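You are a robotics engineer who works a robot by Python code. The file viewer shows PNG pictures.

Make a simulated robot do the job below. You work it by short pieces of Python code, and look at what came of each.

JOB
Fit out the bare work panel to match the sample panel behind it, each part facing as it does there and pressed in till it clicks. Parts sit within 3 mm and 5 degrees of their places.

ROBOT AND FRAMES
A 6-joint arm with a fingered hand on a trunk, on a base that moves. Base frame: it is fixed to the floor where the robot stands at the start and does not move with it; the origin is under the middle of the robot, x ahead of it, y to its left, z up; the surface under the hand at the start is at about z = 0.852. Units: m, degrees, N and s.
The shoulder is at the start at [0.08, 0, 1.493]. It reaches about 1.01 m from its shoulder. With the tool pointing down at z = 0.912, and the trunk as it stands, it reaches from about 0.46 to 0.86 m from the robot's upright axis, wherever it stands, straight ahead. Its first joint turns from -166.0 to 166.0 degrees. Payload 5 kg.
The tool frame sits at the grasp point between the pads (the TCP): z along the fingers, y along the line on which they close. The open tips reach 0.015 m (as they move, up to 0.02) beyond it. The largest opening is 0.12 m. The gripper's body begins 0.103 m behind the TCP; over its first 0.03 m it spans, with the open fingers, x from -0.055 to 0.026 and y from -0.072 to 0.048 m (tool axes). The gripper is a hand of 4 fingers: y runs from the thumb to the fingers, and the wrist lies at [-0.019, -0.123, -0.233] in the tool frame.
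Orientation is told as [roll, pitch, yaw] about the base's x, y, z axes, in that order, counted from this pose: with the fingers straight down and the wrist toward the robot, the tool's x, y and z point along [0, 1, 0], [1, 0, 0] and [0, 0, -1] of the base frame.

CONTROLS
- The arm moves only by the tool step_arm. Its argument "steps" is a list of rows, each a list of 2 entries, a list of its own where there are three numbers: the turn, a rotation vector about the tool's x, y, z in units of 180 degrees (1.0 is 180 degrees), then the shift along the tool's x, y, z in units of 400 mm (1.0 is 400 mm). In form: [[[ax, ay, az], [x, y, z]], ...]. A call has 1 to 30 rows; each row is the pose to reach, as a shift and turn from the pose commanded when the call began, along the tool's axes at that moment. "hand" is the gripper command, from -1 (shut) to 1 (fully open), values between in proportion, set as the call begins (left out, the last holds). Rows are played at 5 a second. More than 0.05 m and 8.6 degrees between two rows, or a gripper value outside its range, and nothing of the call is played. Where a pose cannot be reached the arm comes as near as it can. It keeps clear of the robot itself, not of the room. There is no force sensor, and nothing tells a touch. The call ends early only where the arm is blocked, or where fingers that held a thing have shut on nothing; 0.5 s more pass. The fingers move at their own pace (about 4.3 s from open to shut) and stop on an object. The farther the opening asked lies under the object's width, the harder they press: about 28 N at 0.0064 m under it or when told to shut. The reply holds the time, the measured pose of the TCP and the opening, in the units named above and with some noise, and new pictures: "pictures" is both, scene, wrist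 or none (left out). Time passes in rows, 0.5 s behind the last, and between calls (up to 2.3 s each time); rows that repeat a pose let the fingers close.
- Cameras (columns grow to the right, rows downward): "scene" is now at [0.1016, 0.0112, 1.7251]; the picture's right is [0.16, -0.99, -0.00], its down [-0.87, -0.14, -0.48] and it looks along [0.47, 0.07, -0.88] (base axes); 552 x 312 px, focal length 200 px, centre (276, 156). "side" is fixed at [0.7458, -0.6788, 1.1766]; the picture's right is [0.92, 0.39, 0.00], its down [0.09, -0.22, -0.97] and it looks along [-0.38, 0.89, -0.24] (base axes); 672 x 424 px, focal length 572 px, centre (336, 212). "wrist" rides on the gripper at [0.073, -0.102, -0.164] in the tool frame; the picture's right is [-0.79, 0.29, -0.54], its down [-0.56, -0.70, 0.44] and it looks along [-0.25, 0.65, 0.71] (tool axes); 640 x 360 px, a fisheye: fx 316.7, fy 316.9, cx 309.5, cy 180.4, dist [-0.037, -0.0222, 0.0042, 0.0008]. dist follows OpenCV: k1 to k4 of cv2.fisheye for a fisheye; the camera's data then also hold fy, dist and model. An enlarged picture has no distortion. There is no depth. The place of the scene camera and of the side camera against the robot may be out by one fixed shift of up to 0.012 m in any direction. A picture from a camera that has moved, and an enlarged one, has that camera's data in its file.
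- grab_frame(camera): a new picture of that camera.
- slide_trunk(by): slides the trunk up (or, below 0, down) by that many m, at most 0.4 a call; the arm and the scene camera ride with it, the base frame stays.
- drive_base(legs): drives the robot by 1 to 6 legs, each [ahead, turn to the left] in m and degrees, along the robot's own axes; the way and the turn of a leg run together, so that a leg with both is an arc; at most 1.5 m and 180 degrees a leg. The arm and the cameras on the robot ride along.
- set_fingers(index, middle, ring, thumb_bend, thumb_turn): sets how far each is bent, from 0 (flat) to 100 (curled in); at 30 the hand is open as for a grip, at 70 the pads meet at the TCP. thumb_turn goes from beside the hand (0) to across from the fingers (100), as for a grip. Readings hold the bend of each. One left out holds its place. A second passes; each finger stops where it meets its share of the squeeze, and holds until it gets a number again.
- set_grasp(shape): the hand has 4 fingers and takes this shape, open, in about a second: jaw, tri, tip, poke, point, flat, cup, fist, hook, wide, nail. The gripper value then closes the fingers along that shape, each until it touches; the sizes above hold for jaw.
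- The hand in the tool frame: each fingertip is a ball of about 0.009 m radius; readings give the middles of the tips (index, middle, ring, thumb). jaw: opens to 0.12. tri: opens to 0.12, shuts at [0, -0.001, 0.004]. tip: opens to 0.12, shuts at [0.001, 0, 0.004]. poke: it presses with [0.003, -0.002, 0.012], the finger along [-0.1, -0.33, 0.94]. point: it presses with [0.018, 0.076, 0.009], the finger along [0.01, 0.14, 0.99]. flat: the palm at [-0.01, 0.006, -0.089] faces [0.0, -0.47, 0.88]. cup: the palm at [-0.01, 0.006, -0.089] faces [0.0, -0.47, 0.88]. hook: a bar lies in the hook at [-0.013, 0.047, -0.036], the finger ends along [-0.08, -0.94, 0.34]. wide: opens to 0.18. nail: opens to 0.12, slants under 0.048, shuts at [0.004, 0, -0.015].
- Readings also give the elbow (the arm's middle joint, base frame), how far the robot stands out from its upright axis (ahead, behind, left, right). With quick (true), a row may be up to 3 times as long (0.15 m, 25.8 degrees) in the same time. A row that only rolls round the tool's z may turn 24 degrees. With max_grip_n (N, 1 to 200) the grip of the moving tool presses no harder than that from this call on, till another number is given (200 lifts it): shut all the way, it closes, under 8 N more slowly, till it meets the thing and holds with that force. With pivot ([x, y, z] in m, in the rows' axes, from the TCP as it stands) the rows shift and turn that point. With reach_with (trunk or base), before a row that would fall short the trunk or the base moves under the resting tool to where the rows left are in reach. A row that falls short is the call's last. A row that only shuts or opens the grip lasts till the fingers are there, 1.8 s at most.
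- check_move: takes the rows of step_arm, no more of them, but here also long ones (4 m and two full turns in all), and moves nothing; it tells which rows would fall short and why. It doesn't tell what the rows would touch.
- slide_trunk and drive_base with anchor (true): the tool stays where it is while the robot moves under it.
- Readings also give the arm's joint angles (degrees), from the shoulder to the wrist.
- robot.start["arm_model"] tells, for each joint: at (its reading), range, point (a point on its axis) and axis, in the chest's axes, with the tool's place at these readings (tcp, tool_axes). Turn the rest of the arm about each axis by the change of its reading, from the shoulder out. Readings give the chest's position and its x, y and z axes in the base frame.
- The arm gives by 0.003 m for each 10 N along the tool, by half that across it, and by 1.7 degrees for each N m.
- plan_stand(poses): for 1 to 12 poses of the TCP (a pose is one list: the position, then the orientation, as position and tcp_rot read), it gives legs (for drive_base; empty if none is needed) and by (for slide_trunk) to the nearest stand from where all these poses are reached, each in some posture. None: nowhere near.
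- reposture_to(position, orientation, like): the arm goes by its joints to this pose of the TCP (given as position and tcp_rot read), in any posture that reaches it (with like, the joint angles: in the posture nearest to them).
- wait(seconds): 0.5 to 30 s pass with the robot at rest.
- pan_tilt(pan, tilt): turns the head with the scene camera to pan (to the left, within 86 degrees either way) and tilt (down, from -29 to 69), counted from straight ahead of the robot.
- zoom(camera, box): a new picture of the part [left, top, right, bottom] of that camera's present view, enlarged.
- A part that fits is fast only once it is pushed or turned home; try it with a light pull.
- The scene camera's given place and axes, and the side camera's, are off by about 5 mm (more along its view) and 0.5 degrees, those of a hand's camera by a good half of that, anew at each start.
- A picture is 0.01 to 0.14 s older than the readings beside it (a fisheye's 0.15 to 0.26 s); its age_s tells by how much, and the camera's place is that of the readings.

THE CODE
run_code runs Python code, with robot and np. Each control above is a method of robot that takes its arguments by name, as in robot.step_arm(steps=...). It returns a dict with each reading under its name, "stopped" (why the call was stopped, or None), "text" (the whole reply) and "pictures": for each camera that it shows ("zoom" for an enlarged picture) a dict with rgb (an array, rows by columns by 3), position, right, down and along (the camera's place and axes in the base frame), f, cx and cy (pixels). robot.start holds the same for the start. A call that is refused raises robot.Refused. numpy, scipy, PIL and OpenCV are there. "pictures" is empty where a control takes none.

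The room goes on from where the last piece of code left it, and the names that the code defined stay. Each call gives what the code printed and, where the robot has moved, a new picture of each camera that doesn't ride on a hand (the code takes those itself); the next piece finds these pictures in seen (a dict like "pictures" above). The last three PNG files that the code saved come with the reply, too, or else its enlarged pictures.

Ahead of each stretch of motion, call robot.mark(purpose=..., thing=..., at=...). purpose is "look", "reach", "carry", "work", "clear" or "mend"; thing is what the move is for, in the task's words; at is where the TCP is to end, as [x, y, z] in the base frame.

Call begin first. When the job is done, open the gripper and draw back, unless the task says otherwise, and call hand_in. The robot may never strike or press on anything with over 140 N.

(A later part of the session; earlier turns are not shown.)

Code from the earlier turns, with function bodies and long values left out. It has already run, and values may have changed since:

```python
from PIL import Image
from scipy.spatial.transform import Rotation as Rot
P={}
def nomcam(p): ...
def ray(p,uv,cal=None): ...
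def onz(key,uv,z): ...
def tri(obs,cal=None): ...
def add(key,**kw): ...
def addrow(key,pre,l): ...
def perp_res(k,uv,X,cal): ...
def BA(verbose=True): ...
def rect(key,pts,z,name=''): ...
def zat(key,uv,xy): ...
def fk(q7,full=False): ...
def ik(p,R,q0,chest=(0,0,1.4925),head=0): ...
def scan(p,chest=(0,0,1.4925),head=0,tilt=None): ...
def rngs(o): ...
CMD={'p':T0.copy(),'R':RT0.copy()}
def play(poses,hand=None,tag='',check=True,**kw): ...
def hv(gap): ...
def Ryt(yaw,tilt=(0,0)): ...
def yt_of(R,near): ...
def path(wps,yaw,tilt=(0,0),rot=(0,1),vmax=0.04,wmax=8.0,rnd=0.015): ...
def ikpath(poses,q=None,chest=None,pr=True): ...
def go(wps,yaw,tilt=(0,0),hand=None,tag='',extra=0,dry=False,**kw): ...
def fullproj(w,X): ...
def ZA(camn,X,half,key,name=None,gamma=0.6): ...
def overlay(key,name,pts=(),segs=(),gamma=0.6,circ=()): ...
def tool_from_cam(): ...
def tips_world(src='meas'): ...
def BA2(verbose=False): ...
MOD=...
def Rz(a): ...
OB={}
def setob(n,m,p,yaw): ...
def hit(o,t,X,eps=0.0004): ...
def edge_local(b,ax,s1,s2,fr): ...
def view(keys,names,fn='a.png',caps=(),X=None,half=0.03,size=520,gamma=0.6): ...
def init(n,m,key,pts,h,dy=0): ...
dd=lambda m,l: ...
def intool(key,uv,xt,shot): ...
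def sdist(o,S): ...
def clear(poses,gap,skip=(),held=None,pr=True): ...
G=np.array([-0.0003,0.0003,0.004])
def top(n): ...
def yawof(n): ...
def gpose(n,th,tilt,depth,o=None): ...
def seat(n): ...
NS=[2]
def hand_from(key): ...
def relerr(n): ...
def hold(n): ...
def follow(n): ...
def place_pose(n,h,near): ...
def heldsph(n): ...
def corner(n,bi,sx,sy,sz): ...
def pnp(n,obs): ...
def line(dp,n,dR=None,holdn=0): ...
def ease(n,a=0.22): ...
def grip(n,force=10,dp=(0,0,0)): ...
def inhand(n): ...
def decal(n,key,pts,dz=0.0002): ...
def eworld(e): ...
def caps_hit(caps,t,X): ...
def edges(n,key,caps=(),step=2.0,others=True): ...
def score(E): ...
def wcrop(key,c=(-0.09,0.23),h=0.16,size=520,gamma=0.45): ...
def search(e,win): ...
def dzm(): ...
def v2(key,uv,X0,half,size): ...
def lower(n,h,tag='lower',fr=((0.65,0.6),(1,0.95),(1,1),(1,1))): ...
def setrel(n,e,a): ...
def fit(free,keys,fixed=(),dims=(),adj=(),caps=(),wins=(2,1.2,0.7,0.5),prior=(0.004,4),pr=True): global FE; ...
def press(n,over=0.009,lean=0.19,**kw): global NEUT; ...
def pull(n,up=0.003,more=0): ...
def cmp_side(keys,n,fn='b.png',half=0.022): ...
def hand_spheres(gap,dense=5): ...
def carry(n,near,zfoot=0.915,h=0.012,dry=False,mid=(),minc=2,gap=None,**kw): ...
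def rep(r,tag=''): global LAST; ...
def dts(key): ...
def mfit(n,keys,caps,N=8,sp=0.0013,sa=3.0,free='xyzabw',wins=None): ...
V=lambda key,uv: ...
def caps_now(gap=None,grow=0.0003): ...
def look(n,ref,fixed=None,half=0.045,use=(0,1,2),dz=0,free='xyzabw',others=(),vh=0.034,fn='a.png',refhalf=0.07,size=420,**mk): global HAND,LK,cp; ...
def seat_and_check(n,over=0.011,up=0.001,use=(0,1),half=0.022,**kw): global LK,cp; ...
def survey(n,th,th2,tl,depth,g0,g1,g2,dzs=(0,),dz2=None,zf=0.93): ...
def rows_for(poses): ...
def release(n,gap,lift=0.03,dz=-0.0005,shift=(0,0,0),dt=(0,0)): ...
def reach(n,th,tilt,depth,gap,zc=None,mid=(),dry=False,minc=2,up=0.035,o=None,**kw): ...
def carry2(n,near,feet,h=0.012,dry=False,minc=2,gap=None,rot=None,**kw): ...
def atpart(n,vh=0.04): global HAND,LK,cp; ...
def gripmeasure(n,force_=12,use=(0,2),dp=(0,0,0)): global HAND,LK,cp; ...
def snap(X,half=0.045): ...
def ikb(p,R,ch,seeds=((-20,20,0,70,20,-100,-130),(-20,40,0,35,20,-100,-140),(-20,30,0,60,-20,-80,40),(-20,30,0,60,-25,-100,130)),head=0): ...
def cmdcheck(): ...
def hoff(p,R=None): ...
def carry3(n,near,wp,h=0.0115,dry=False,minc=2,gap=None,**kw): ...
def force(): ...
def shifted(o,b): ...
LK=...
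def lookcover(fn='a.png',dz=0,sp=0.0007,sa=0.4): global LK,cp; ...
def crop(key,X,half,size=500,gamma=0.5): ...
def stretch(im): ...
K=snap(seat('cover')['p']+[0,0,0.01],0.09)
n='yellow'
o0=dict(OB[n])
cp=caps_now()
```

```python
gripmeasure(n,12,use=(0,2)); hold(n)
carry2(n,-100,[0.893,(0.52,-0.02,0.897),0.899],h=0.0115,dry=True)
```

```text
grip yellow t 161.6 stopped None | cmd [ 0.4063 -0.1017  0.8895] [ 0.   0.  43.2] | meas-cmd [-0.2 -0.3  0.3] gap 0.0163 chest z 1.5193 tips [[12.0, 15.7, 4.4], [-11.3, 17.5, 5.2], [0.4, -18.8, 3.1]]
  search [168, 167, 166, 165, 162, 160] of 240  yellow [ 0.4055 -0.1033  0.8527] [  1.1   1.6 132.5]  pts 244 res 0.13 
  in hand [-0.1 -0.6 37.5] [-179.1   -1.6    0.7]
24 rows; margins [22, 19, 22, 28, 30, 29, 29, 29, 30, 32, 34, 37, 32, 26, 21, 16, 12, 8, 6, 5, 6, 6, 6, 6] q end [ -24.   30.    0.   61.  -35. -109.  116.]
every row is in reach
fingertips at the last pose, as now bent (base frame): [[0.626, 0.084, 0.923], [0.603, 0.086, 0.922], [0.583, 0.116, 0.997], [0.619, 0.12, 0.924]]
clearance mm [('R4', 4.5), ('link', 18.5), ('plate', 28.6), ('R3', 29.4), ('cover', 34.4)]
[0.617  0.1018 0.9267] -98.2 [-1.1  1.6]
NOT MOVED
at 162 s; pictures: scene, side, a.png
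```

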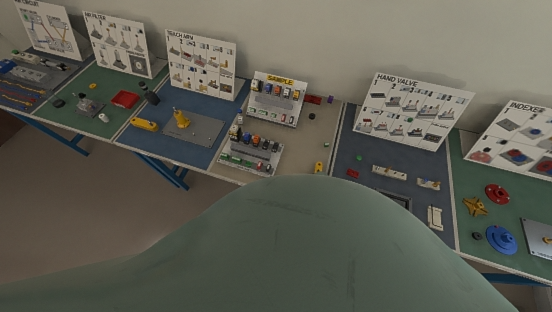

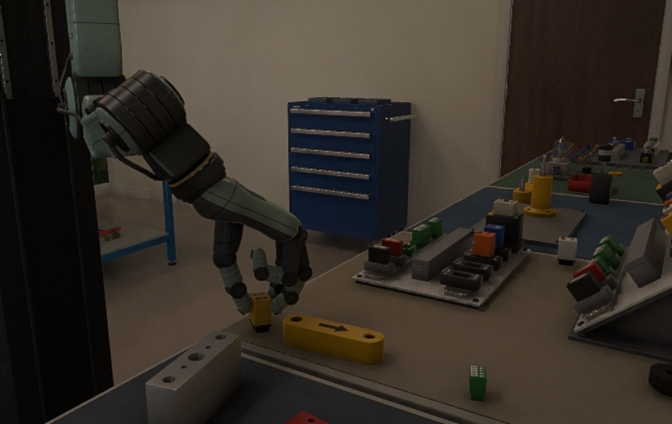

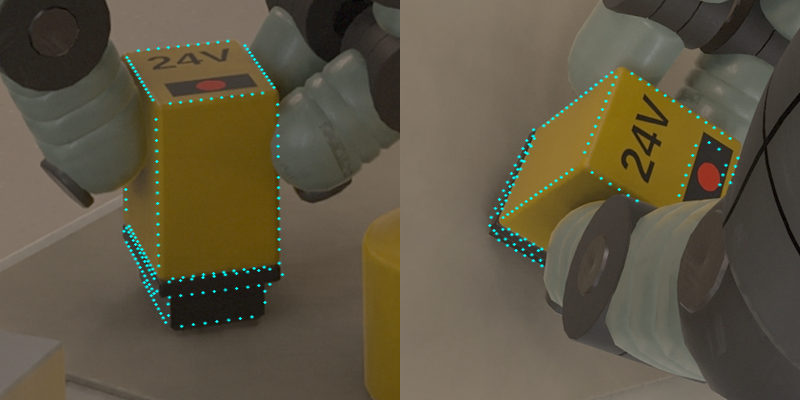

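```python
print(MOD['yellow'] if 'yellow' in MOD else list(MOD), OB[n].keys())
K=snap(OB[n]['p']+[0,0,0.035],0.03)
view([K[0],K[2]],[],'a.png',X=OB[n]['p']+[0,0,0.035],half=0.03,size=650)
r=robot.grab_frame(camera='wrist');print(r['text'])
```

```text
['relay', 'fuse', 'P4', 'P6', 'P8', 'K7', 'aux', 'cover', 'sR', 'sF', 'sH4', 'sH6', 'sH8', 'sK', 'sD', 'plate', 'splate', 'link', 'cap', 'table', 'arm', 'post', 'board'] dict_keys(['m', 'p', 'R'])
taken
at 162 s; pictures: a.png
```

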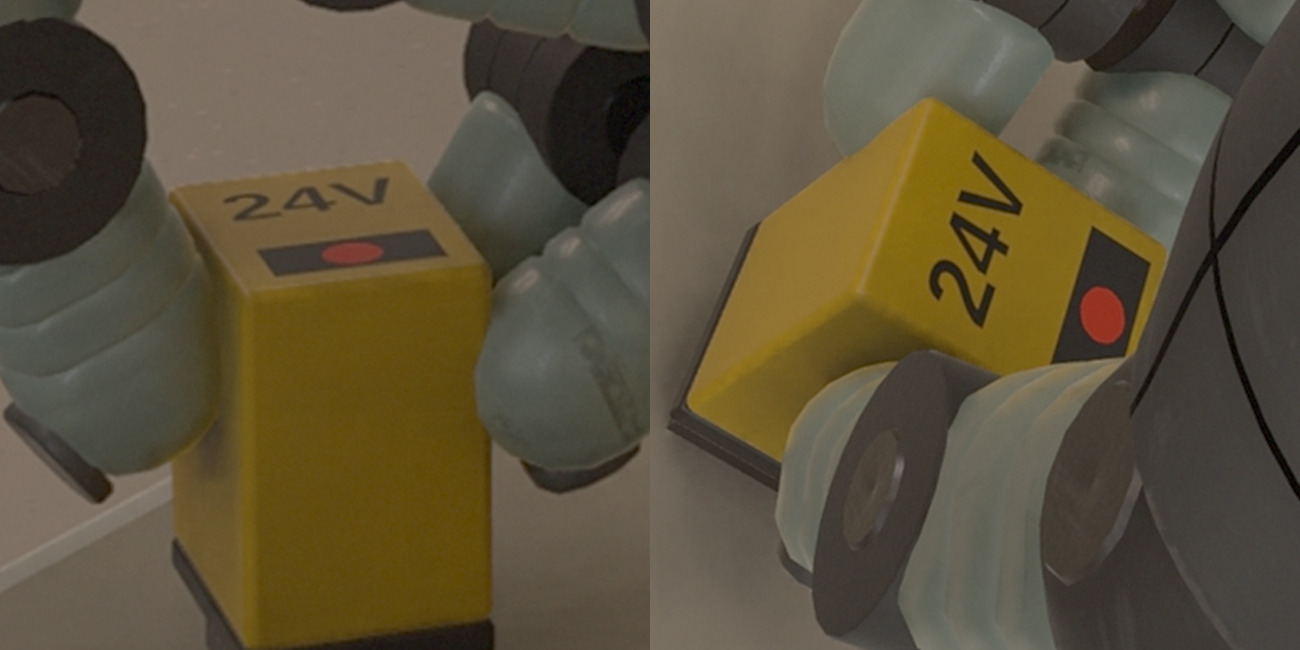

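```python
if carry2(n,-100,[0.893,(0.52,-0.02,0.897),0.899],h=0.0115):
    look(n,OB['R4']['p']+[0,-0.015,-0.005],others=['R4'],use=(0,1,2))
```

```text
24 rows; margins [22, 19, 22, 28, 30, 29, 29, 29, 30, 32, 34, 37, 32, 26, 21, 16, 12, 8, 6, 5, 6, 6, 6, 6] q end [ -24.   30.    0.   61.  -35. -109.  116.]
every row is in reach
fingertips at the last pose, as now bent (base frame): [[0.626, 0.084, 0.923], [0.603, 0.086, 0.922], [0.583, 0.116, 0.997], [0.619, 0.12, 0.924]]
clearance mm [('R4', 4.5), ('link', 18.5), ('plate', 28.6), ('R3', 29.4), ('cover', 34.4)]
[0.617  0.1018 0.9267] -98.2 [-1.1  1.6]
carry yellow t 166.6 stopped None | cmd [0.617  0.1018 0.9267] [  1.6  -1.1 -98.2] | meas-cmd [ 0.2 -1.1  1. ] gap 0.0173 chest z 1.5193 tips [[10.9, 16.3, 5.4], [-11.3, 17.5, 5.2], [0.4, -18.8, 3.1]]
  pts 315 res 0.06 ('adj', [-0.1, 0.4, 0.9, -0.1, -0.7, 0.7])
  hand-cmd mm [-0.06  1.26 -0.02] ages [0.037, 0.029, 0.167]
  search [172, 171, 171, 169, 169, 168] of 263  foot - seat (panel axes) mm [ 1.99 -1.   11.95] deg [-0.9 -1.4  2.1]
  yellow [0.6185 0.1028 0.8902] [-0.9 -1.4 -6.6]  pts 231 res 0.11 
  foot - seat (panel axes) mm [ 2.01 -1.09 11.92] deg [-0.9 -1.4  2.2]
  in hand [ 0.6 -0.6 36.5] [-179.8   -0.1   -1.2]
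at 167 s; pictures: scene, side, a.png
```

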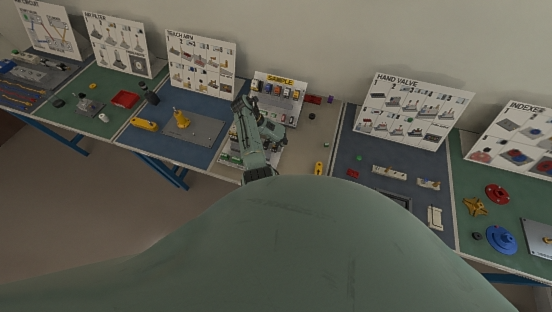

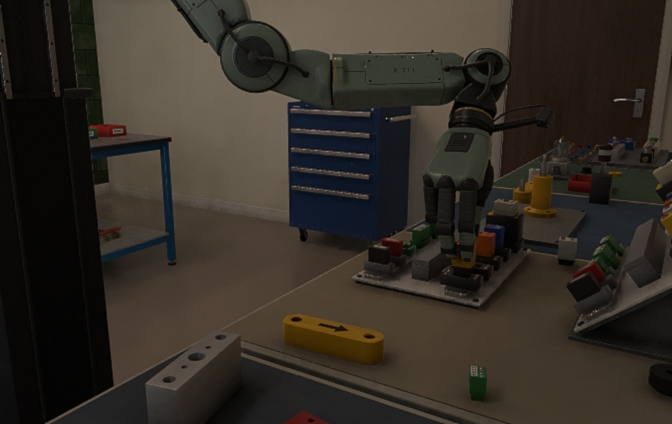

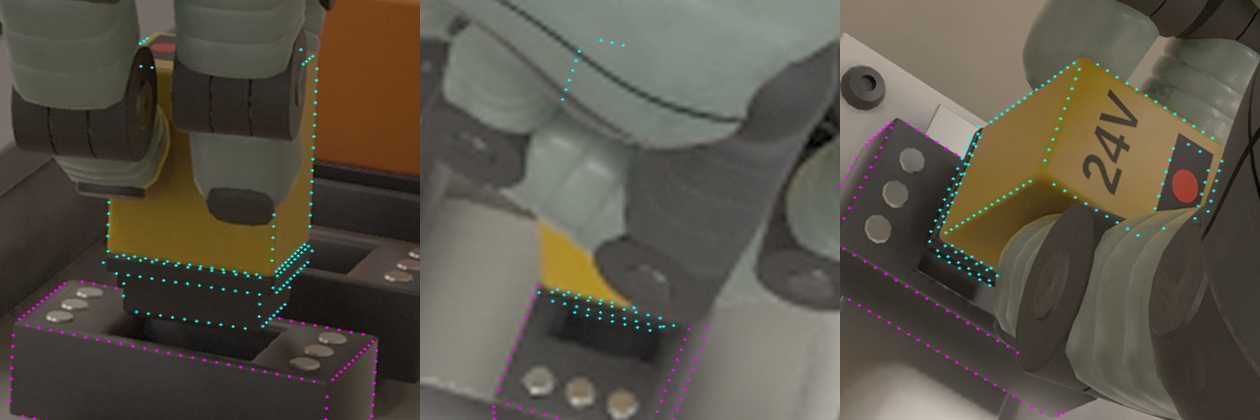

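```python
setrel(n,[2.0,-1.0,11.9],[-0.8,-1.3,2.0])
seat_and_check(n,over=0.011,up=0.001,max_grip_n=14,use=(0,1))
```

```text
press yellow t 168.7 stopped None | cmd [0.6176 0.1028 0.9038] [   0.2   -0.3 -100.1] | meas-cmd [-0.3 -1.4  9.1] gap 0.0181 chest z 1.5184 tips [[10.7, 16.1, 4.0], [-11.1, 16.8, 4.2], [-1.5, -18.9, 3.6]]
  sway mm [-3.7 -0.8]
  search [83, 82, 81, 81, 81, 80] of 125  foot - seat (panel axes) mm [ 0.16  0.64 -0.03] deg [-0.  -0.6  0.6]
  yellow [0.6166 0.1054 0.8781] [ 0.9  0.2 -7.9]  pts 113 res 0.13 
  foot - seat (panel axes) mm [-0.28  1.26 -0.18] deg [0.9 0.2 0.9]
pull yellow t 169.6 stopped None | cmd [0.6159 0.1025 0.9158] [   0.2   -0.3 -100.1] | meas-cmd [ 0.4 -1.3  0.2] gap 0.0174 chest z 1.5189 tips [[11.0, 15.5, 4.8], [-11.1, 16.1, 4.4], [0.5, -19.0, 3.1]]
  sway mm [0.7 0. ]
  yellow [0.6166 0.1053 0.878 ] [ 0.  -0.2 -8.3]  pts 116 res 0.12 
  foot - seat (panel axes) mm [-0.3   1.08 -0.31] deg [ 0.  -0.2  0.6]
at 170 s; pictures: scene, side, a.png
```

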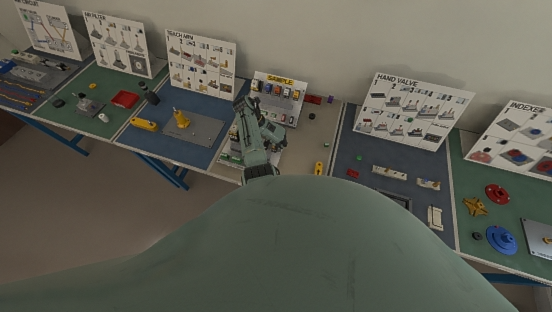

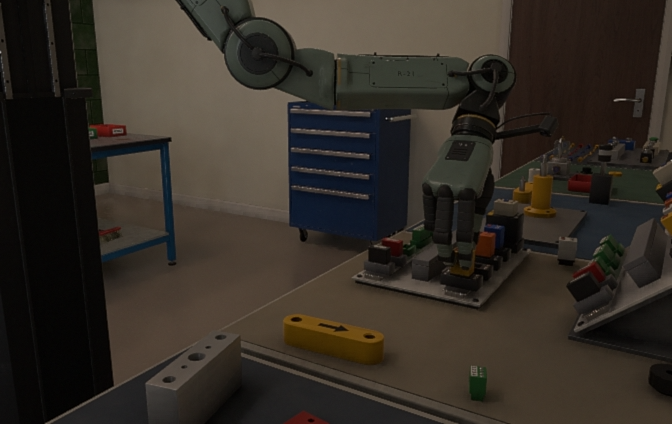

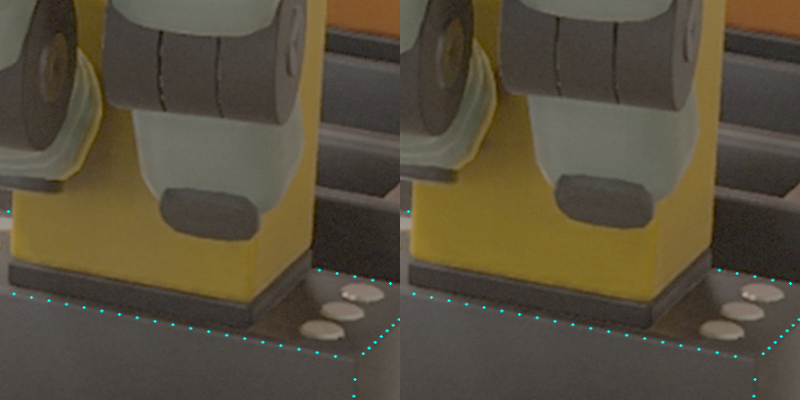

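```python
setrel('yellow',[0,0,0],[0,0,0])
print(MOD['P4'],MOD['relay'],MOD['sH4'],G,top('P4'),top('white'))
R2=CMD['R']@Rot.from_rotvec(np.radians([4,0,0])).as_matrix()
for lf in(0.025,0.03,0.035):
    print(lf,[clear([(CMD['p']+[0,0,lf],R2)],g,pr=False)[:2] for g in(0.035,0.06,0.09,0.12)])
    ikpath([(CMD['p']+[0,0,lf],R2)])
```

```text
[[16, 22.5, 8, 27, 0.8], [12, 19.5, 1, 8, 0.3]] [[28, 22, 11, 44, 1.0], [28.6, 22.6, 8, 11, 0.3], [23, 17.5, 1, 8, 0.3]] [[np.float64(21.913518293478766), np.float64(27.225876279270313), np.float64(-12.438561442164145), 0, 0.4]] [-0.0003  0.0003  0.004 ] 0.027 0.044
0.025 [[('yellow', 11.6), ('R4', 41.4)], [('yellow', 21.5), ('R3', 43.9)], [('orange', 31.8), ('yellow', 35.0)], [('orange', 19.9), ('R3', 45.9)]]
1 rows; margins [3] q end [ -22.   29.    0.   67.  -30. -112.  114.]
0.03 [[('yellow', 15.0), ('R4', 46.2)], [('yellow', 24.3), ('orange', 47.1)], [('orange', 34.3), ('yellow', 37.3)], [('orange', 23.4), ('R3', 50.9)]]
1 rows; margins [2] q end [ -22.   29.    0.   68.  -31. -113.  114.]
0.035 [[('yellow', 18.8), ('R4', 51.0)], [('yellow', 27.1), ('orange', 49.3)], [('orange', 37.2), ('yellow', 39.5)], [('orange', 27.3), ('yellow', 53.0)]]
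1 rows; margins [2] q end [ -22.   29.    0.   69.  -31. -113.  113.]
at 170 s; pictures: none, as the robot has not moved
```

```python
print(MOD['fuse'],MOD['aux'],MOD['P6'])
survey('P4',10,-9,(0,0),0.008,0.03,0.018,0.028,dzs=(0.027,),zf=0.92)
survey('white',0,-9,(0,0),0.011,0.041,0.03,0.04,dzs=(0.027,),zf=0.935)
```

```text
[[np.float64(32.0), np.float64(15.0), 8, np.float64(32.0), np.float64(1.2)], [26.8, 11.5, 0.7, 8, 0.3]] [[34.1, 28, 7, 28.9, 1.0], [21.5, 18, 0.8, 7, 0.3]] [[16, 32.6, 8, 27, 0.8], [12, 29.6, 1, 8, 0.3]]
P4 10 -9 (0, 0) pick [('table', 8.5), ('link', 72.9)] place [('H4', 3.1), ('cover', 10.4)] open [('H4', 6.4)]
    dz 0.027 [57, 46, 45, 45, 45, 45, 45, 42, 40, 39, 38, 38, 38, 35] press 43 [-36.  -2.   0.  99. -27. -72.  47.]
white 0 -9 (0, 0) pick [('s_P6', 11.0), ('s_H6', 16.0)] place [('R3', 15.3), ('yellow', 19.2)] open [('R3', 15.3)]
    dz 0.027 [27, 52, 52, 50, 48, 46, 45, 43, 42, 41, 40, 39, 39, 38] press 49 [-20.   9.   0.  89. -19. -66.  32.]
at 170 s; pictures: none, as the robot has not moved
```

```python
n='P4'
ZA('side',OB[n]['p']+[0,0,0.013],0.065,'dP4');ZA('scene',OB[n]['p']+[0,0,0.013],0.11,'sP4')
release('yellow',0.033,lift=0.025,dz=-0.001,dt=(4,0))
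ZA('side',OB[n]['p']+[0,0,0.013],0.065,'dP4');ZA('scene',OB[n]['p']+[0,0,0.013],0.11,'sP4');cp=caps_now()
print(OB[n]['p'],yawof(n))
fit({n:'xyw'},['dP4','sP4'],caps=cp)
view(['dP4','sP4'],[n],'a.png',caps=cp,X=OB[n]['p']+[0,0,0.013],half=0.025,size=500)
reach(n,yawof(n)-0.5,(0,0),0.008,0.03,up=0.035,dry=True,vmax=0.03,wmax=8.3)
```

```text
release yellow t 172.1 stopped None | cmd [0.6159 0.1025 0.9398] [   0.2    3.7 -100.1] | meas-cmd [-0.2  0.1  0.2] gap 0.0325 chest z 1.5186 tips [[11.4, 24.9, 4.7], [-10.7, 25.8, 5.2], [0.0, -27.2, 3.4]]
[ 0.68072195 -0.15114915  0.85222788] 10.276735193970794
  P4 [ 0.6807 -0.1506  0.8522] [ 0.   0.  10.1]  pts 164 res 0.18 
17 rows; margins [4, 8, 12, 18, 23, 29, 35, 40, 45, 49, 51, 52, 52, 52, 55, 56, 57] q end [ 21.  21.   0.  68.  21. -58. -37.]
every row is in reach
fingertips at the last pose, as now bent (base frame): [[0.704, -0.134, 0.87], [0.709, -0.157, 0.87], [0.678, -0.184, 0.941], [0.655, -0.155, 0.872]]
clearance mm [('yellow', 4.0), ('P4', 4.4), ('table', 8.3), ('R4', 37.2), ('plate', 58.5)]
NOT MOVED
at 172 s; pictures: scene, side, a.png
```

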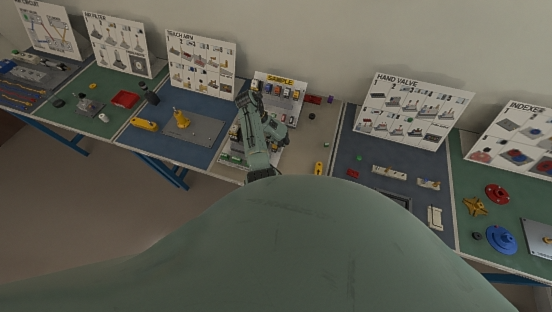

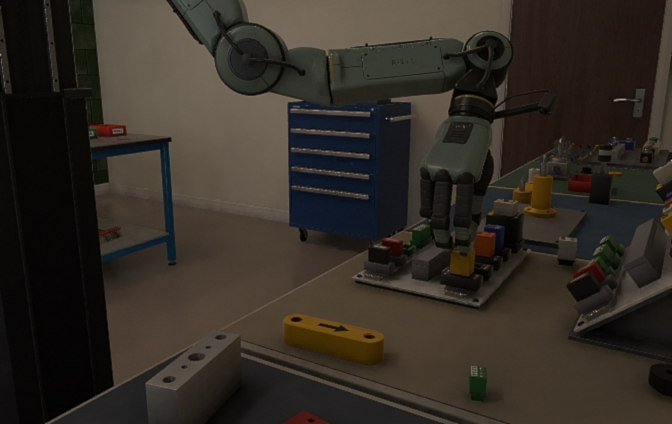

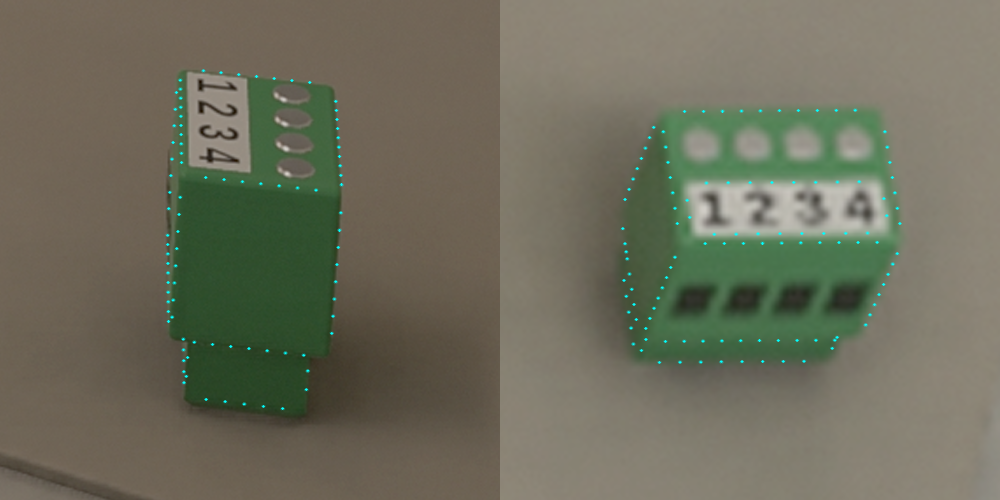

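```python
OB[n]['p']=np.array([0.6807,-0.1509,0.8522])
if reach(n,yawof(n)-0.5,(0,0),0.008,0.03,mid=[(0.628,0.06,0.946)],up=0.035,vmax=0.03,wmax=8.3): atpart(n,0.03)
```

```text
17 rows; margins [4, 7, 11, 16, 22, 28, 34, 39, 44, 48, 51, 52, 52, 52, 55, 56, 57] q end [ 21.  21.   0.  68.  21. -58. -37.]
every row is in reach
fingertips at the last pose, as now bent (base frame): [[0.704, -0.135, 0.87], [0.709, -0.157, 0.87], [0.678, -0.185, 0.941], [0.655, -0.155, 0.872]]
clearance mm [('P4', 4.4), ('table', 8.3), ('yellow', 13.1), ('R4', 47.7), ('plate', 68.7)]
at P4 t 176.0 stopped None | cmd [ 0.6817 -0.1505  0.875 ] [0.  0.  9.6] | meas-cmd [-1.1  0.6 -0.6] gap 0.0315 chest z 1.5186 tips [[11.0, 23.8, 4.1], [-11.2, 23.6, 4.5], [0.1, -25.1, 2.6]]
  pts 89 res 0.09 ('adj', [-0.5, 0.0, 0.0, -0.1, 1.3, 0.0])
  hand-cmd [-1.1 -0.9  0. ] model [-0.2  0.   0.2]
  in hand [ 0.4  0.2 22.8] [179.9   0.2  89.5]
at 176 s; pictures: scene, side, a.png
```

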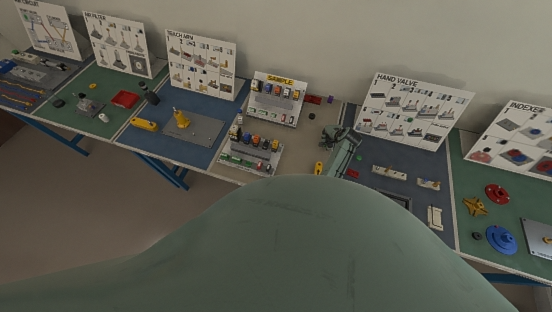

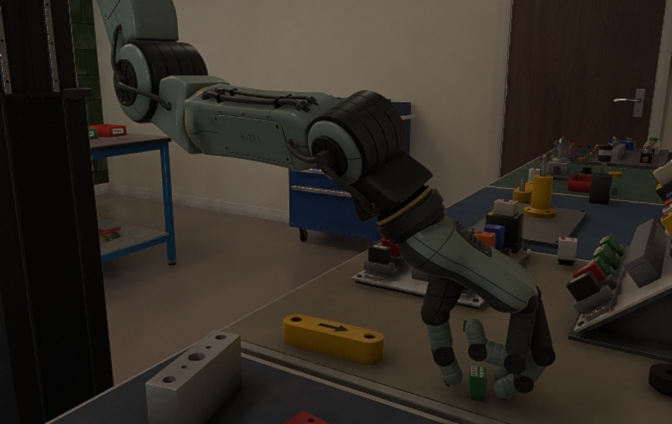

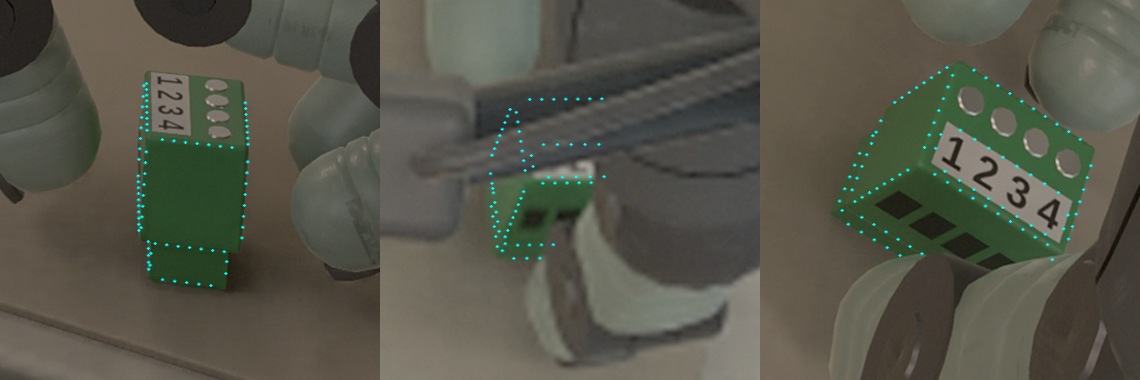

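```python
gripmeasure(n,12,use=(0,2),dp=CMD['R']@[0.0003,0.0004,0]); hold(n)
carry2(n,-9,[0.895,(0.60,0.02,0.925),(0.53,0.17,0.925),0.918],h=0.0115,dry=True)
```

```text
grip P4 t 177.7 stopped None | cmd [ 0.6821 -0.1501  0.875 ] [0.  0.  9.6] | meas-cmd [-1.  -0.3 -0.5] gap 0.0125 chest z 1.5186 tips [[10.7, 12.3, 5.4], [-10.4, 12.2, 3.8], [0.1, -17.5, 2.6]]
  search [77, 76, 76, 75, 75, 75] of 110  P4 [ 0.6791 -0.1501  0.8539] [1.4 0.1 9. ]  pts 93 res 0.09 
  in hand [ 1.2 -1.6 21.1] [-178.6    0.1   90.6]
24 rows; margins [55, 52, 50, 49, 48, 47, 47, 46, 45, 43, 41, 40, 39, 38, 38, 38, 37, 36, 36, 38, 40, 40, 40, 40] q end [-36.  -1.   0. 102. -27. -75.  44.]
every row is in reach
fingertips at the last pose, as now bent (base frame): [[0.522, 0.223, 0.902], [0.519, 0.202, 0.904], [0.495, 0.185, 0.979], [0.49, 0.217, 0.904]]
clearance mm [('H4', 4.5), ('cover', 15.7), ('yellow', 15.9), ('fR', 17.5), ('P8', 21.4)]
[0.5083 0.2146 0.9069] -8.3 [-0.1 -1.4]
NOT MOVED
at 178 s; pictures: scene, side, a.png
```

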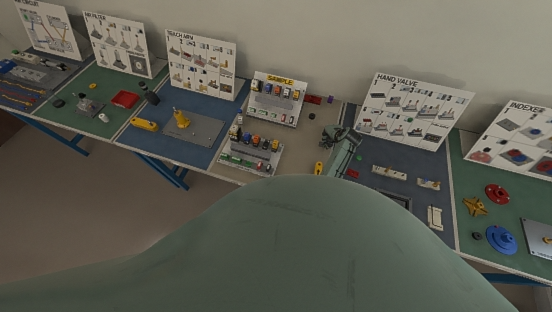

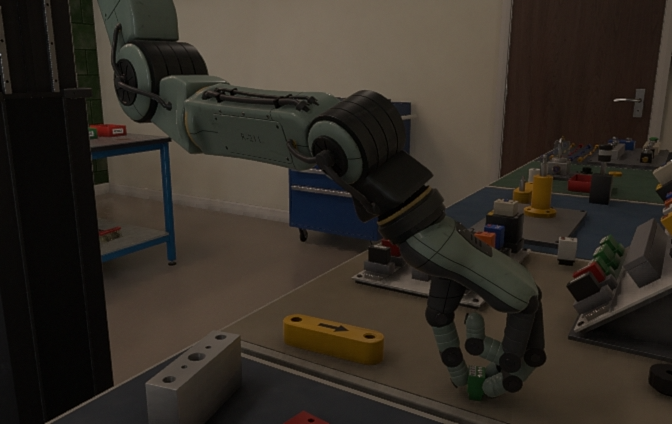

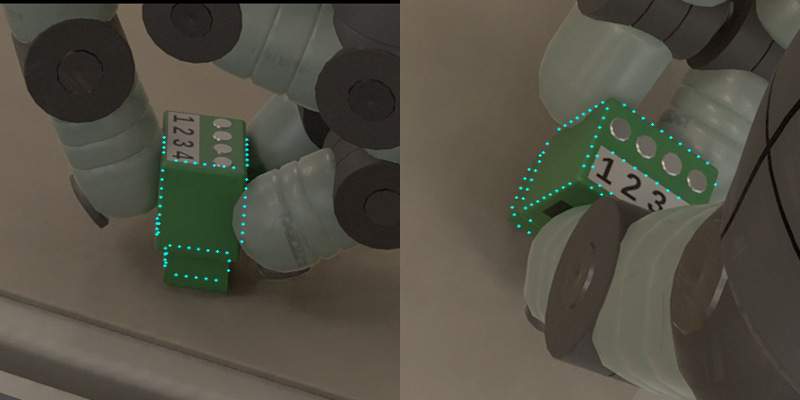

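```python
OB[n]['p']=np.array([0.6798,-0.1509,0.8522])
fit({n:'xyabw'},[LK[0],LK[2]],caps=cp,wins=(0.9,0.6,0.45));inhand(n)
fit({n:'xyzabw'},[LK[0],LK[2]],caps=cp,wins=(0.6,0.45));inhand(n)
view([LK[0],LK[2]],[n],'a.png',caps=cp,X=OB[n]['p']+[0,0,top(n)*0.45],half=0.025,size=500);hold(n)
```

```text
P4 [ 0.6795 -0.1505  0.8522] [1.7 0.8 5.8]  pts 93 res 0.16 
  in hand [ 0.7 -1.3 22.8] [-178.3   -0.5   93.9]
  P4 [ 0.6795 -0.1504  0.8526] [1.9 0.2 6.1]  pts 105 res 0.13 
  in hand [ 0.8 -1.3 22.4] [-178.1    0.1   93.6]
at 178 s; pictures: a.png
```

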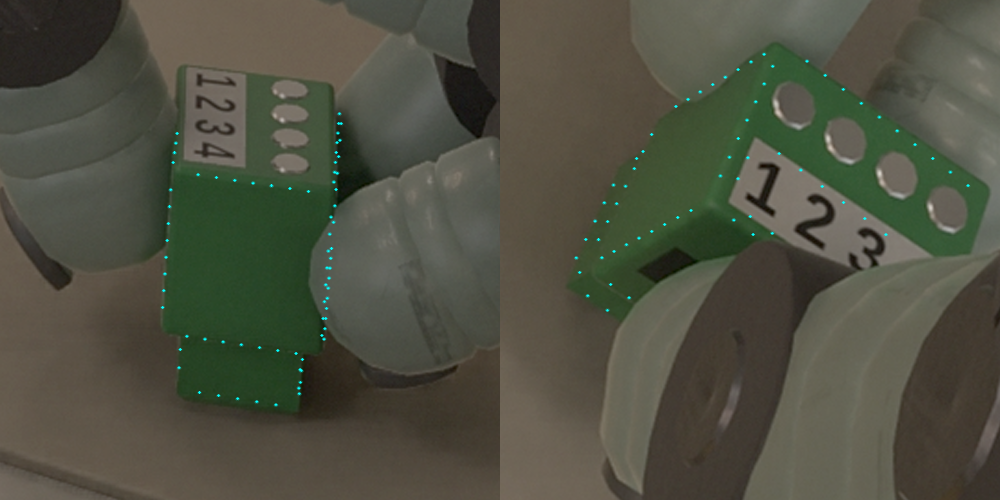

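```python
OB[n]['p']=np.array([0.6793,-0.1509,0.8522]);OB[n]['R']=Rot.from_euler('z',9.5,degrees=True).as_matrix()
fit({n:'xybw'},[LK[0]],caps=cp,wins=(0.9,0.6,0.45))
fit({},[LK[2]],fixed=[n],adj=[[LK[2]]],caps=cp)
fit({n:'xyabw'},[LK[0],LK[2]],adj=[[LK[2]]],caps=cp,wins=(0.9,0.6,0.45));HAND=hand_from(LK[2]);inhand(n)
view([LK[0],LK[2]],[n],'a.png',caps=cp,X=OB[n]['p']+[0,0,top(n)*0.45],half=0.025,size=500);hold(n)
```

```text
P4 [ 0.6795 -0.1521  0.8522] [0.  0.1 7.8]  pts 48 res 0.08 
  pts 47 res 0.10 ('adj', [-0.5, 0.7, -0.0, 1.3, 1.2, -0.1])
  P4 [ 0.6795 -0.1525  0.8522] [-1.3  0.1  7.8]  pts 85 res 0.06 ('adj', [0.0, -0.1, 0.0, -0.4, 0.0, -0.0])
  in hand [-2.3 -2.5 23.3] [178.6   0.1  91.9]
at 178 s; pictures: a.png
```

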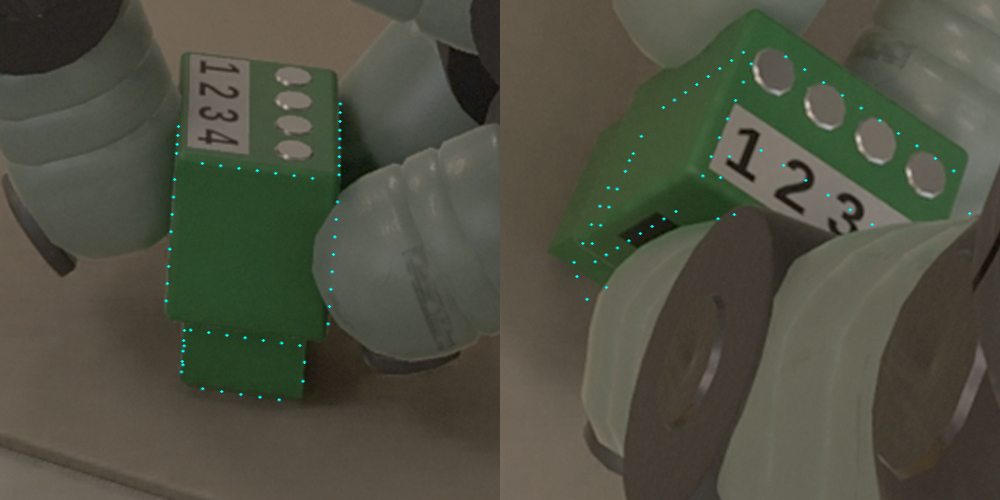

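```python
k=NS[0];print(LK,k)
X0=np.array([0.6807,-0.1509,0.8522+0.013])
kb=['d%d'%(k-2),'s%d'%(k-2),'w%d'%(k-2)]
prev=P[kb[2]];P[LK[2]].update(position=prev['position'].copy(),adj=np.array(prev['adj']).copy(),_R=prev['_R'])
print(prev['adj'],prev.keys())
view([kb[0],LK[0]],[],'a.png',X=X0,half=0.025,size=600)
view([kb[2],LK[2]],[],'b.png',X=X0,half=0.025,size=600)
```

```text
['d78', 's78', 'w78'] 79
[-0.00054819  0.00003253  0.00003171 -0.00008704  0.00134767  0.00003425] dict_keys(['position', 'right', 'down', 'along', 'f', 'cx', 'cy', 'age_s', 'rgb', 'cam', '_R', 'adj', '_g2'])
at 178 s; pictures: a.png, b.png
```

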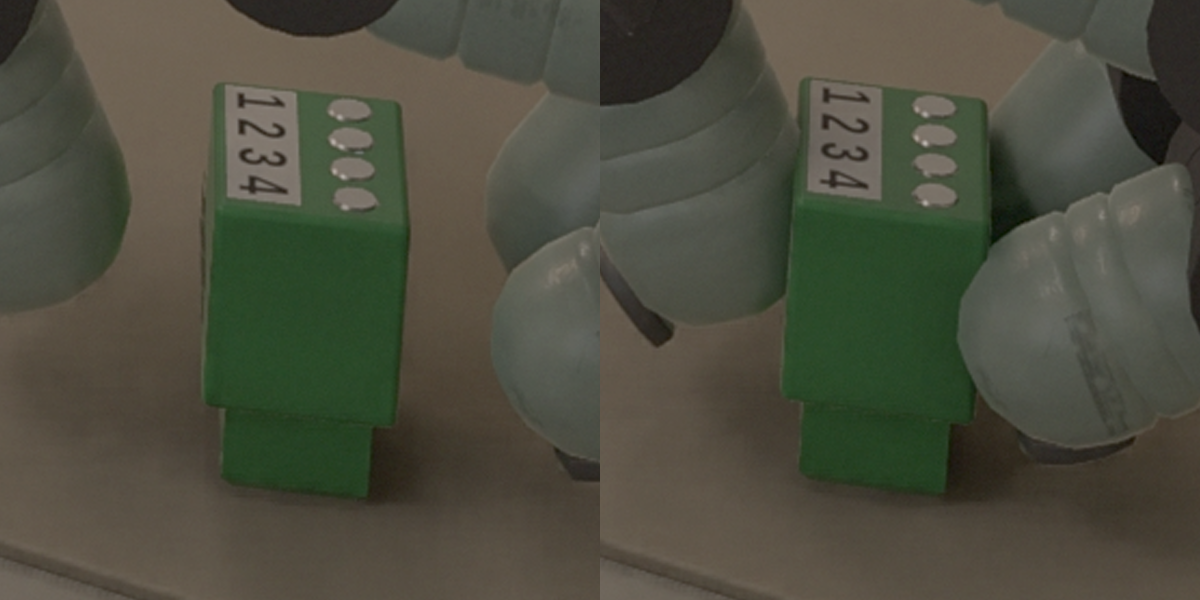

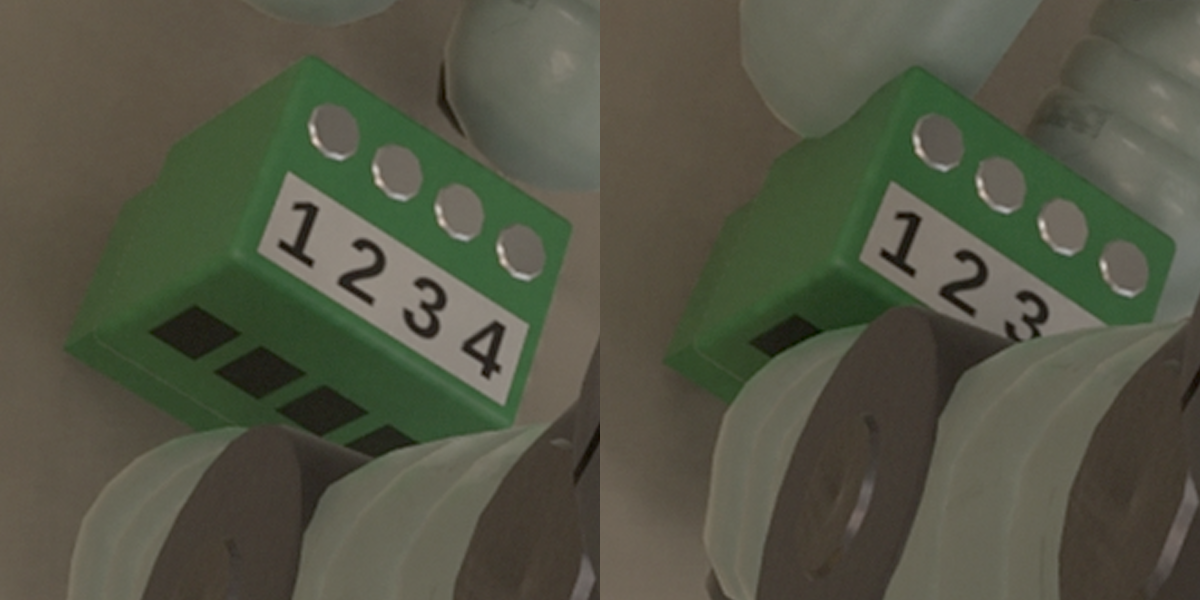

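```python
OB[n]['p']=np.array([0.6791,-0.1506,0.8524]);OB[n]['R']=Rot.from_euler('z',8.6,degrees=True).as_matrix();hold(n)
if carry2(n,-9,[0.885,(0.60,0.02,0.922),(0.53,0.17,0.922),0.916],h=0.0115):
    look(n,OB['H4']['p']+[0.015,0.02,-0.005],others=['H4'],use=(0,1,2),vh=0.028)
```

```text
24 rows; margins [55, 52, 51, 50, 49, 48, 47, 47, 45, 43, 41, 40, 39, 38, 38, 38, 38, 37, 37, 39, 41, 41, 41, 41] q end [-35.  -1.   0. 103. -25. -74.  44.]
every row is in reach
fingertips at the last pose, as now bent (base frame): [[0.522, 0.223, 0.904], [0.519, 0.202, 0.905], [0.495, 0.183, 0.98], [0.49, 0.217, 0.906]]
clearance mm [('H4', 4.5), ('fR', 14.8), ('yellow', 15.5), ('cover', 16.4), ('P8', 21.3)]
[0.5084 0.2146 0.9084] -7.8 [0. 0.]
carry P4 t 182.7 stopped None | cmd [0.5084 0.2146 0.9084] [ 0.   0.  -7.8] | meas-cmd [-0.4 -0.1  1. ] gap 0.0122 chest z 1.5186 tips [[10.7, 12.3, 5.4], [-11.3, 12.2, 4.4], [0.1, -17.5, 2.6]]
  pts 609 res 0.10 ('adj', [-1.3, -1.1, -0.4, 0.6, -0.2, 0.9])
  hand-cmd mm [-0.71  0.21 -0.19] ages [0.021, 0.046, 0.184]
  search [87, 87, 87, 86, 85, 85] of 158  foot - seat (panel axes) mm [ 1.36  0.25 12.7 ] deg [0.2 0.6 0.1]
  P4 [0.5056 0.216  0.887 ] [ 0.5  0.9 -7.7]  pts 148 res 0.08 
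  foot - seat (panel axes) mm [ 1.26  0.4  12.67] deg [0.5 0.9 1.1]
  in hand [ 0.9 -2.1 21.3] [-179.5   -0.7   89.9]
at 183 s; pictures: scene, side, a.png
```

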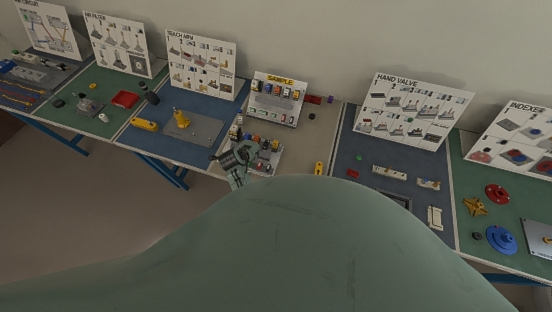

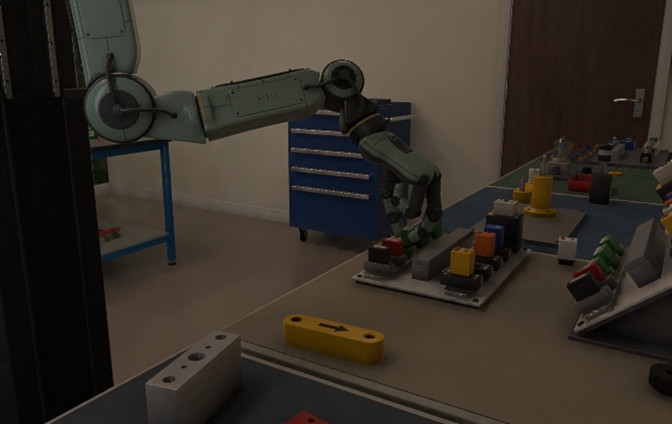

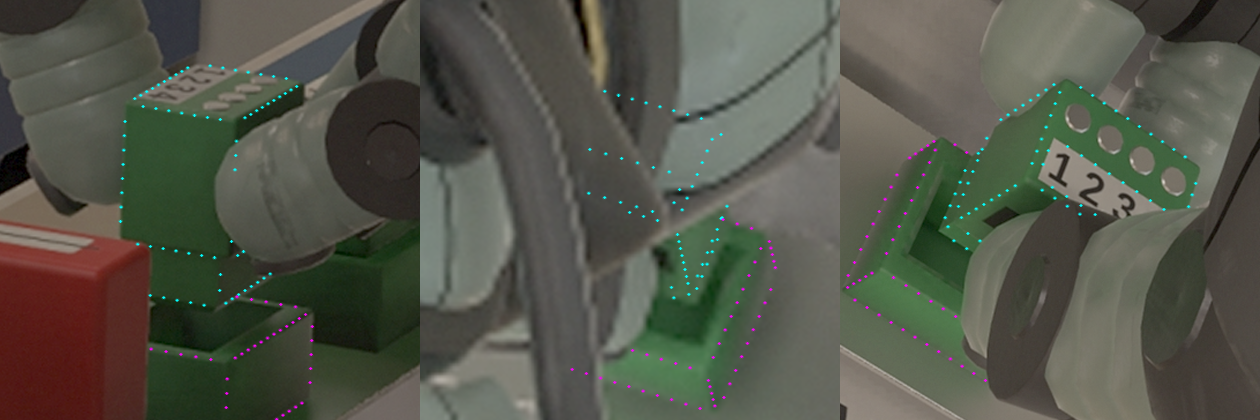

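```python
cp2=caps_now(gap=0.017,grow=-0.0012)
fit({n:'xyzabw'},[LK[0],LK[2]],caps=cp2,wins=(0.9,0.6,0.45));relerr(n);inhand(n)
view([LK[0],LK[2]],[n,'H4'],'a.png',caps=cp2,X=OB[n]['p']+[0,0,0.008],half=0.025,size=650)
```

```text
P4 [0.5056 0.216  0.887 ] [ 0.5  0.9 -7.6]  pts 139 res 0.07 
  foot - seat (panel axes) mm [ 1.28  0.42 12.68] deg [0.5 0.9 1.2]
  in hand [ 0.9 -2.1 21.2] [-179.5   -0.7   89.8]
at 183 s; pictures: a.png
```

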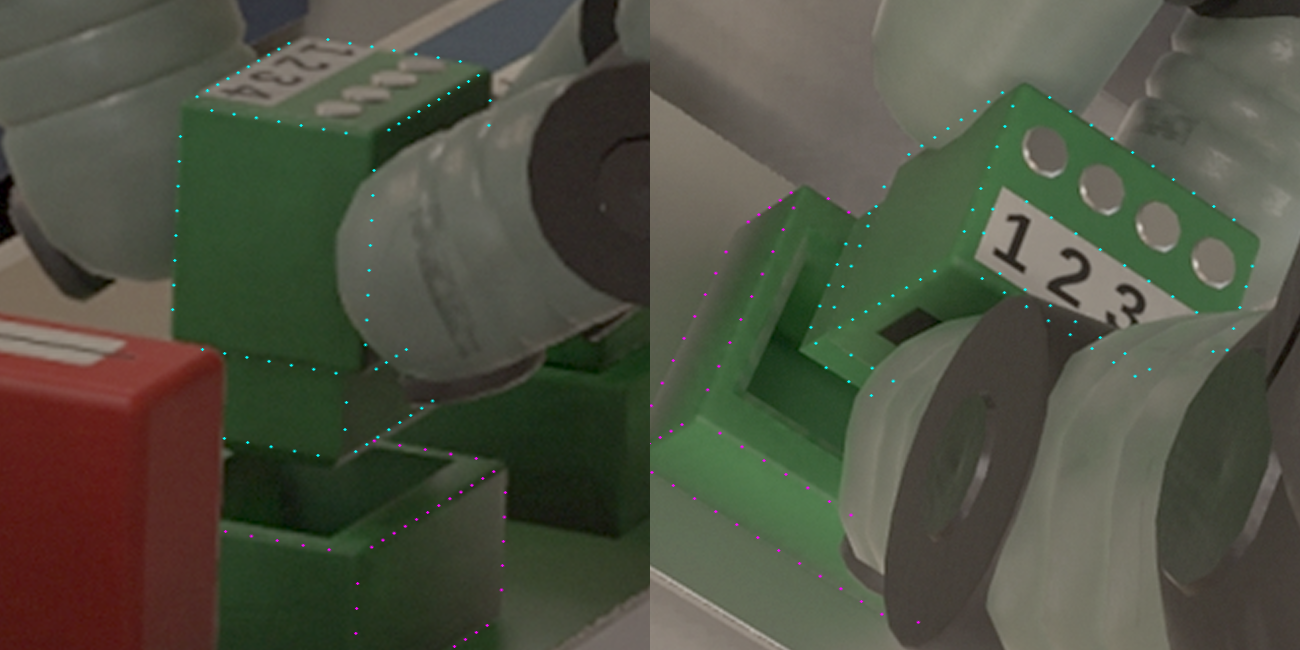

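```python
setrel(n,[1.15,0.2,12.4],[0.3,0.7,0.6])
seat_and_check(n,over=0.011,up=0.001,max_grip_n=14,use=(0,1))
```

```text
press P4 t 184.8 stopped None | cmd [0.5086 0.2154 0.885 ] [-0.3 -0.7 -8.4] | meas-cmd [-1.  -0.7 10.5] gap 0.0115 chest z 1.5191 tips [[11.9, 11.5, 3.2], [-11.7, 11.7, 3.8], [0.1, -17.5, 2.6]]
  sway mm [-3.4 -1.6]
  search [31, 31, 31, 31, 30, 30] of 74  foot - seat (panel axes) mm [ 0.34 -0.92  0.36] deg [ 0.6  0.3 -0.1]
  P4 [0.5048 0.2148 0.8746] [  1.   -0.5 -11.5]  pts 67 res 0.07 
  foot - seat (panel axes) mm [ 0.64 -0.97  0.32] deg [ 1.  -0.5 -2.6]
pull P4 t 185.8 stopped None | cmd [0.5069 0.2147 0.897 ] [-0.3 -0.7 -8.4] | meas-cmd [ 0.2 -0.2  0.1] gap 0.0106 chest z 1.5196 tips [[12.1, 11.7, 5.0], [-12.5, 12.1, 5.0], [0.1, -17.5, 2.6]]
  sway mm [0.3 0.2]
  P4 [0.5048 0.2149 0.8746] [  1.3  -0.7 -11.1]  pts 63 res 0.05 
  foot - seat (panel axes) mm [ 0.6  -0.88  0.32] deg [ 1.3 -0.7 -2.2]
at 186 s; pictures: scene, side, a.png
```

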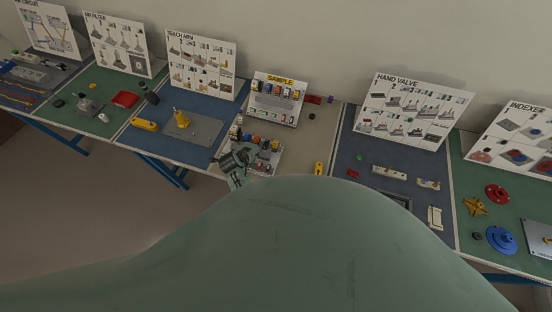

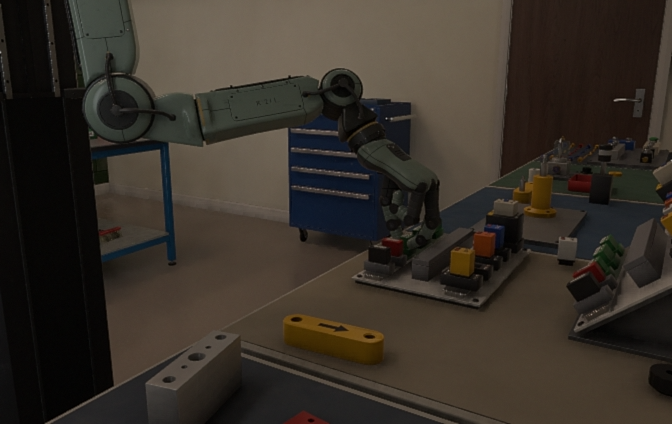

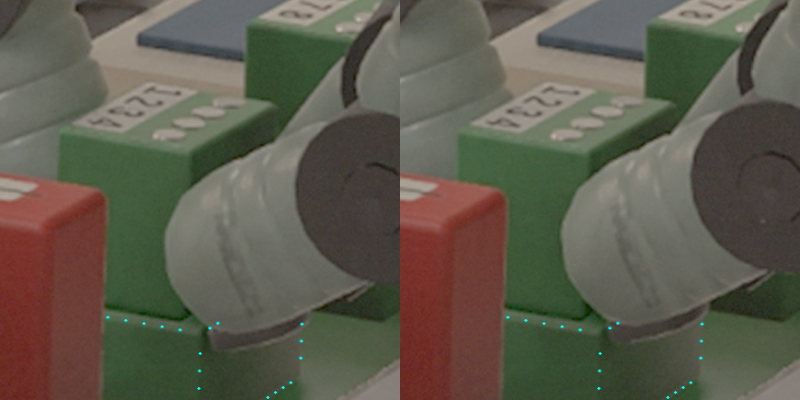

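```python
XS=OB['H4']['p']+OB['H4']['R']@[0.003,-0.011,0]
ZA('side',XS,0.055,'q1');ZA('wrist',OB['H4']['p']+[0,0.01,0.003],0.03,'q2');ZA('scene',XS,0.1,'q3')
a=view(['q1'],[],None,X=XS,half=0.016,size=450)
print([ (k,P[k]['f']) for k in P if k.startswith('d7')])
X8=OB['H8']['p']+OB['H8']['R']@[0.003,-0.0215,0]
b=view(['d69'],[],None,X=X8,half=0.016,size=450)
c=view(['q2'],[],None,X=OB['H4']['p']+[0,0.008,0.003],half=0.02,size=450)
Image.fromarray(np.hstack([a,b,c])).save('a.png')
```

```text
[('d7', 4847.4), ('d70', 3617.5), ('d71', 3658.4), ('d72', 3658.4), ('d73', 3617.5), ('d74', 4108.0), ('d75', 4175.4), ('d76', 4175.4), ('d77', 3068.0), ('d78', 3068.0), ('d79', 4801.7)]
at 186 s; pictures: a.png
```

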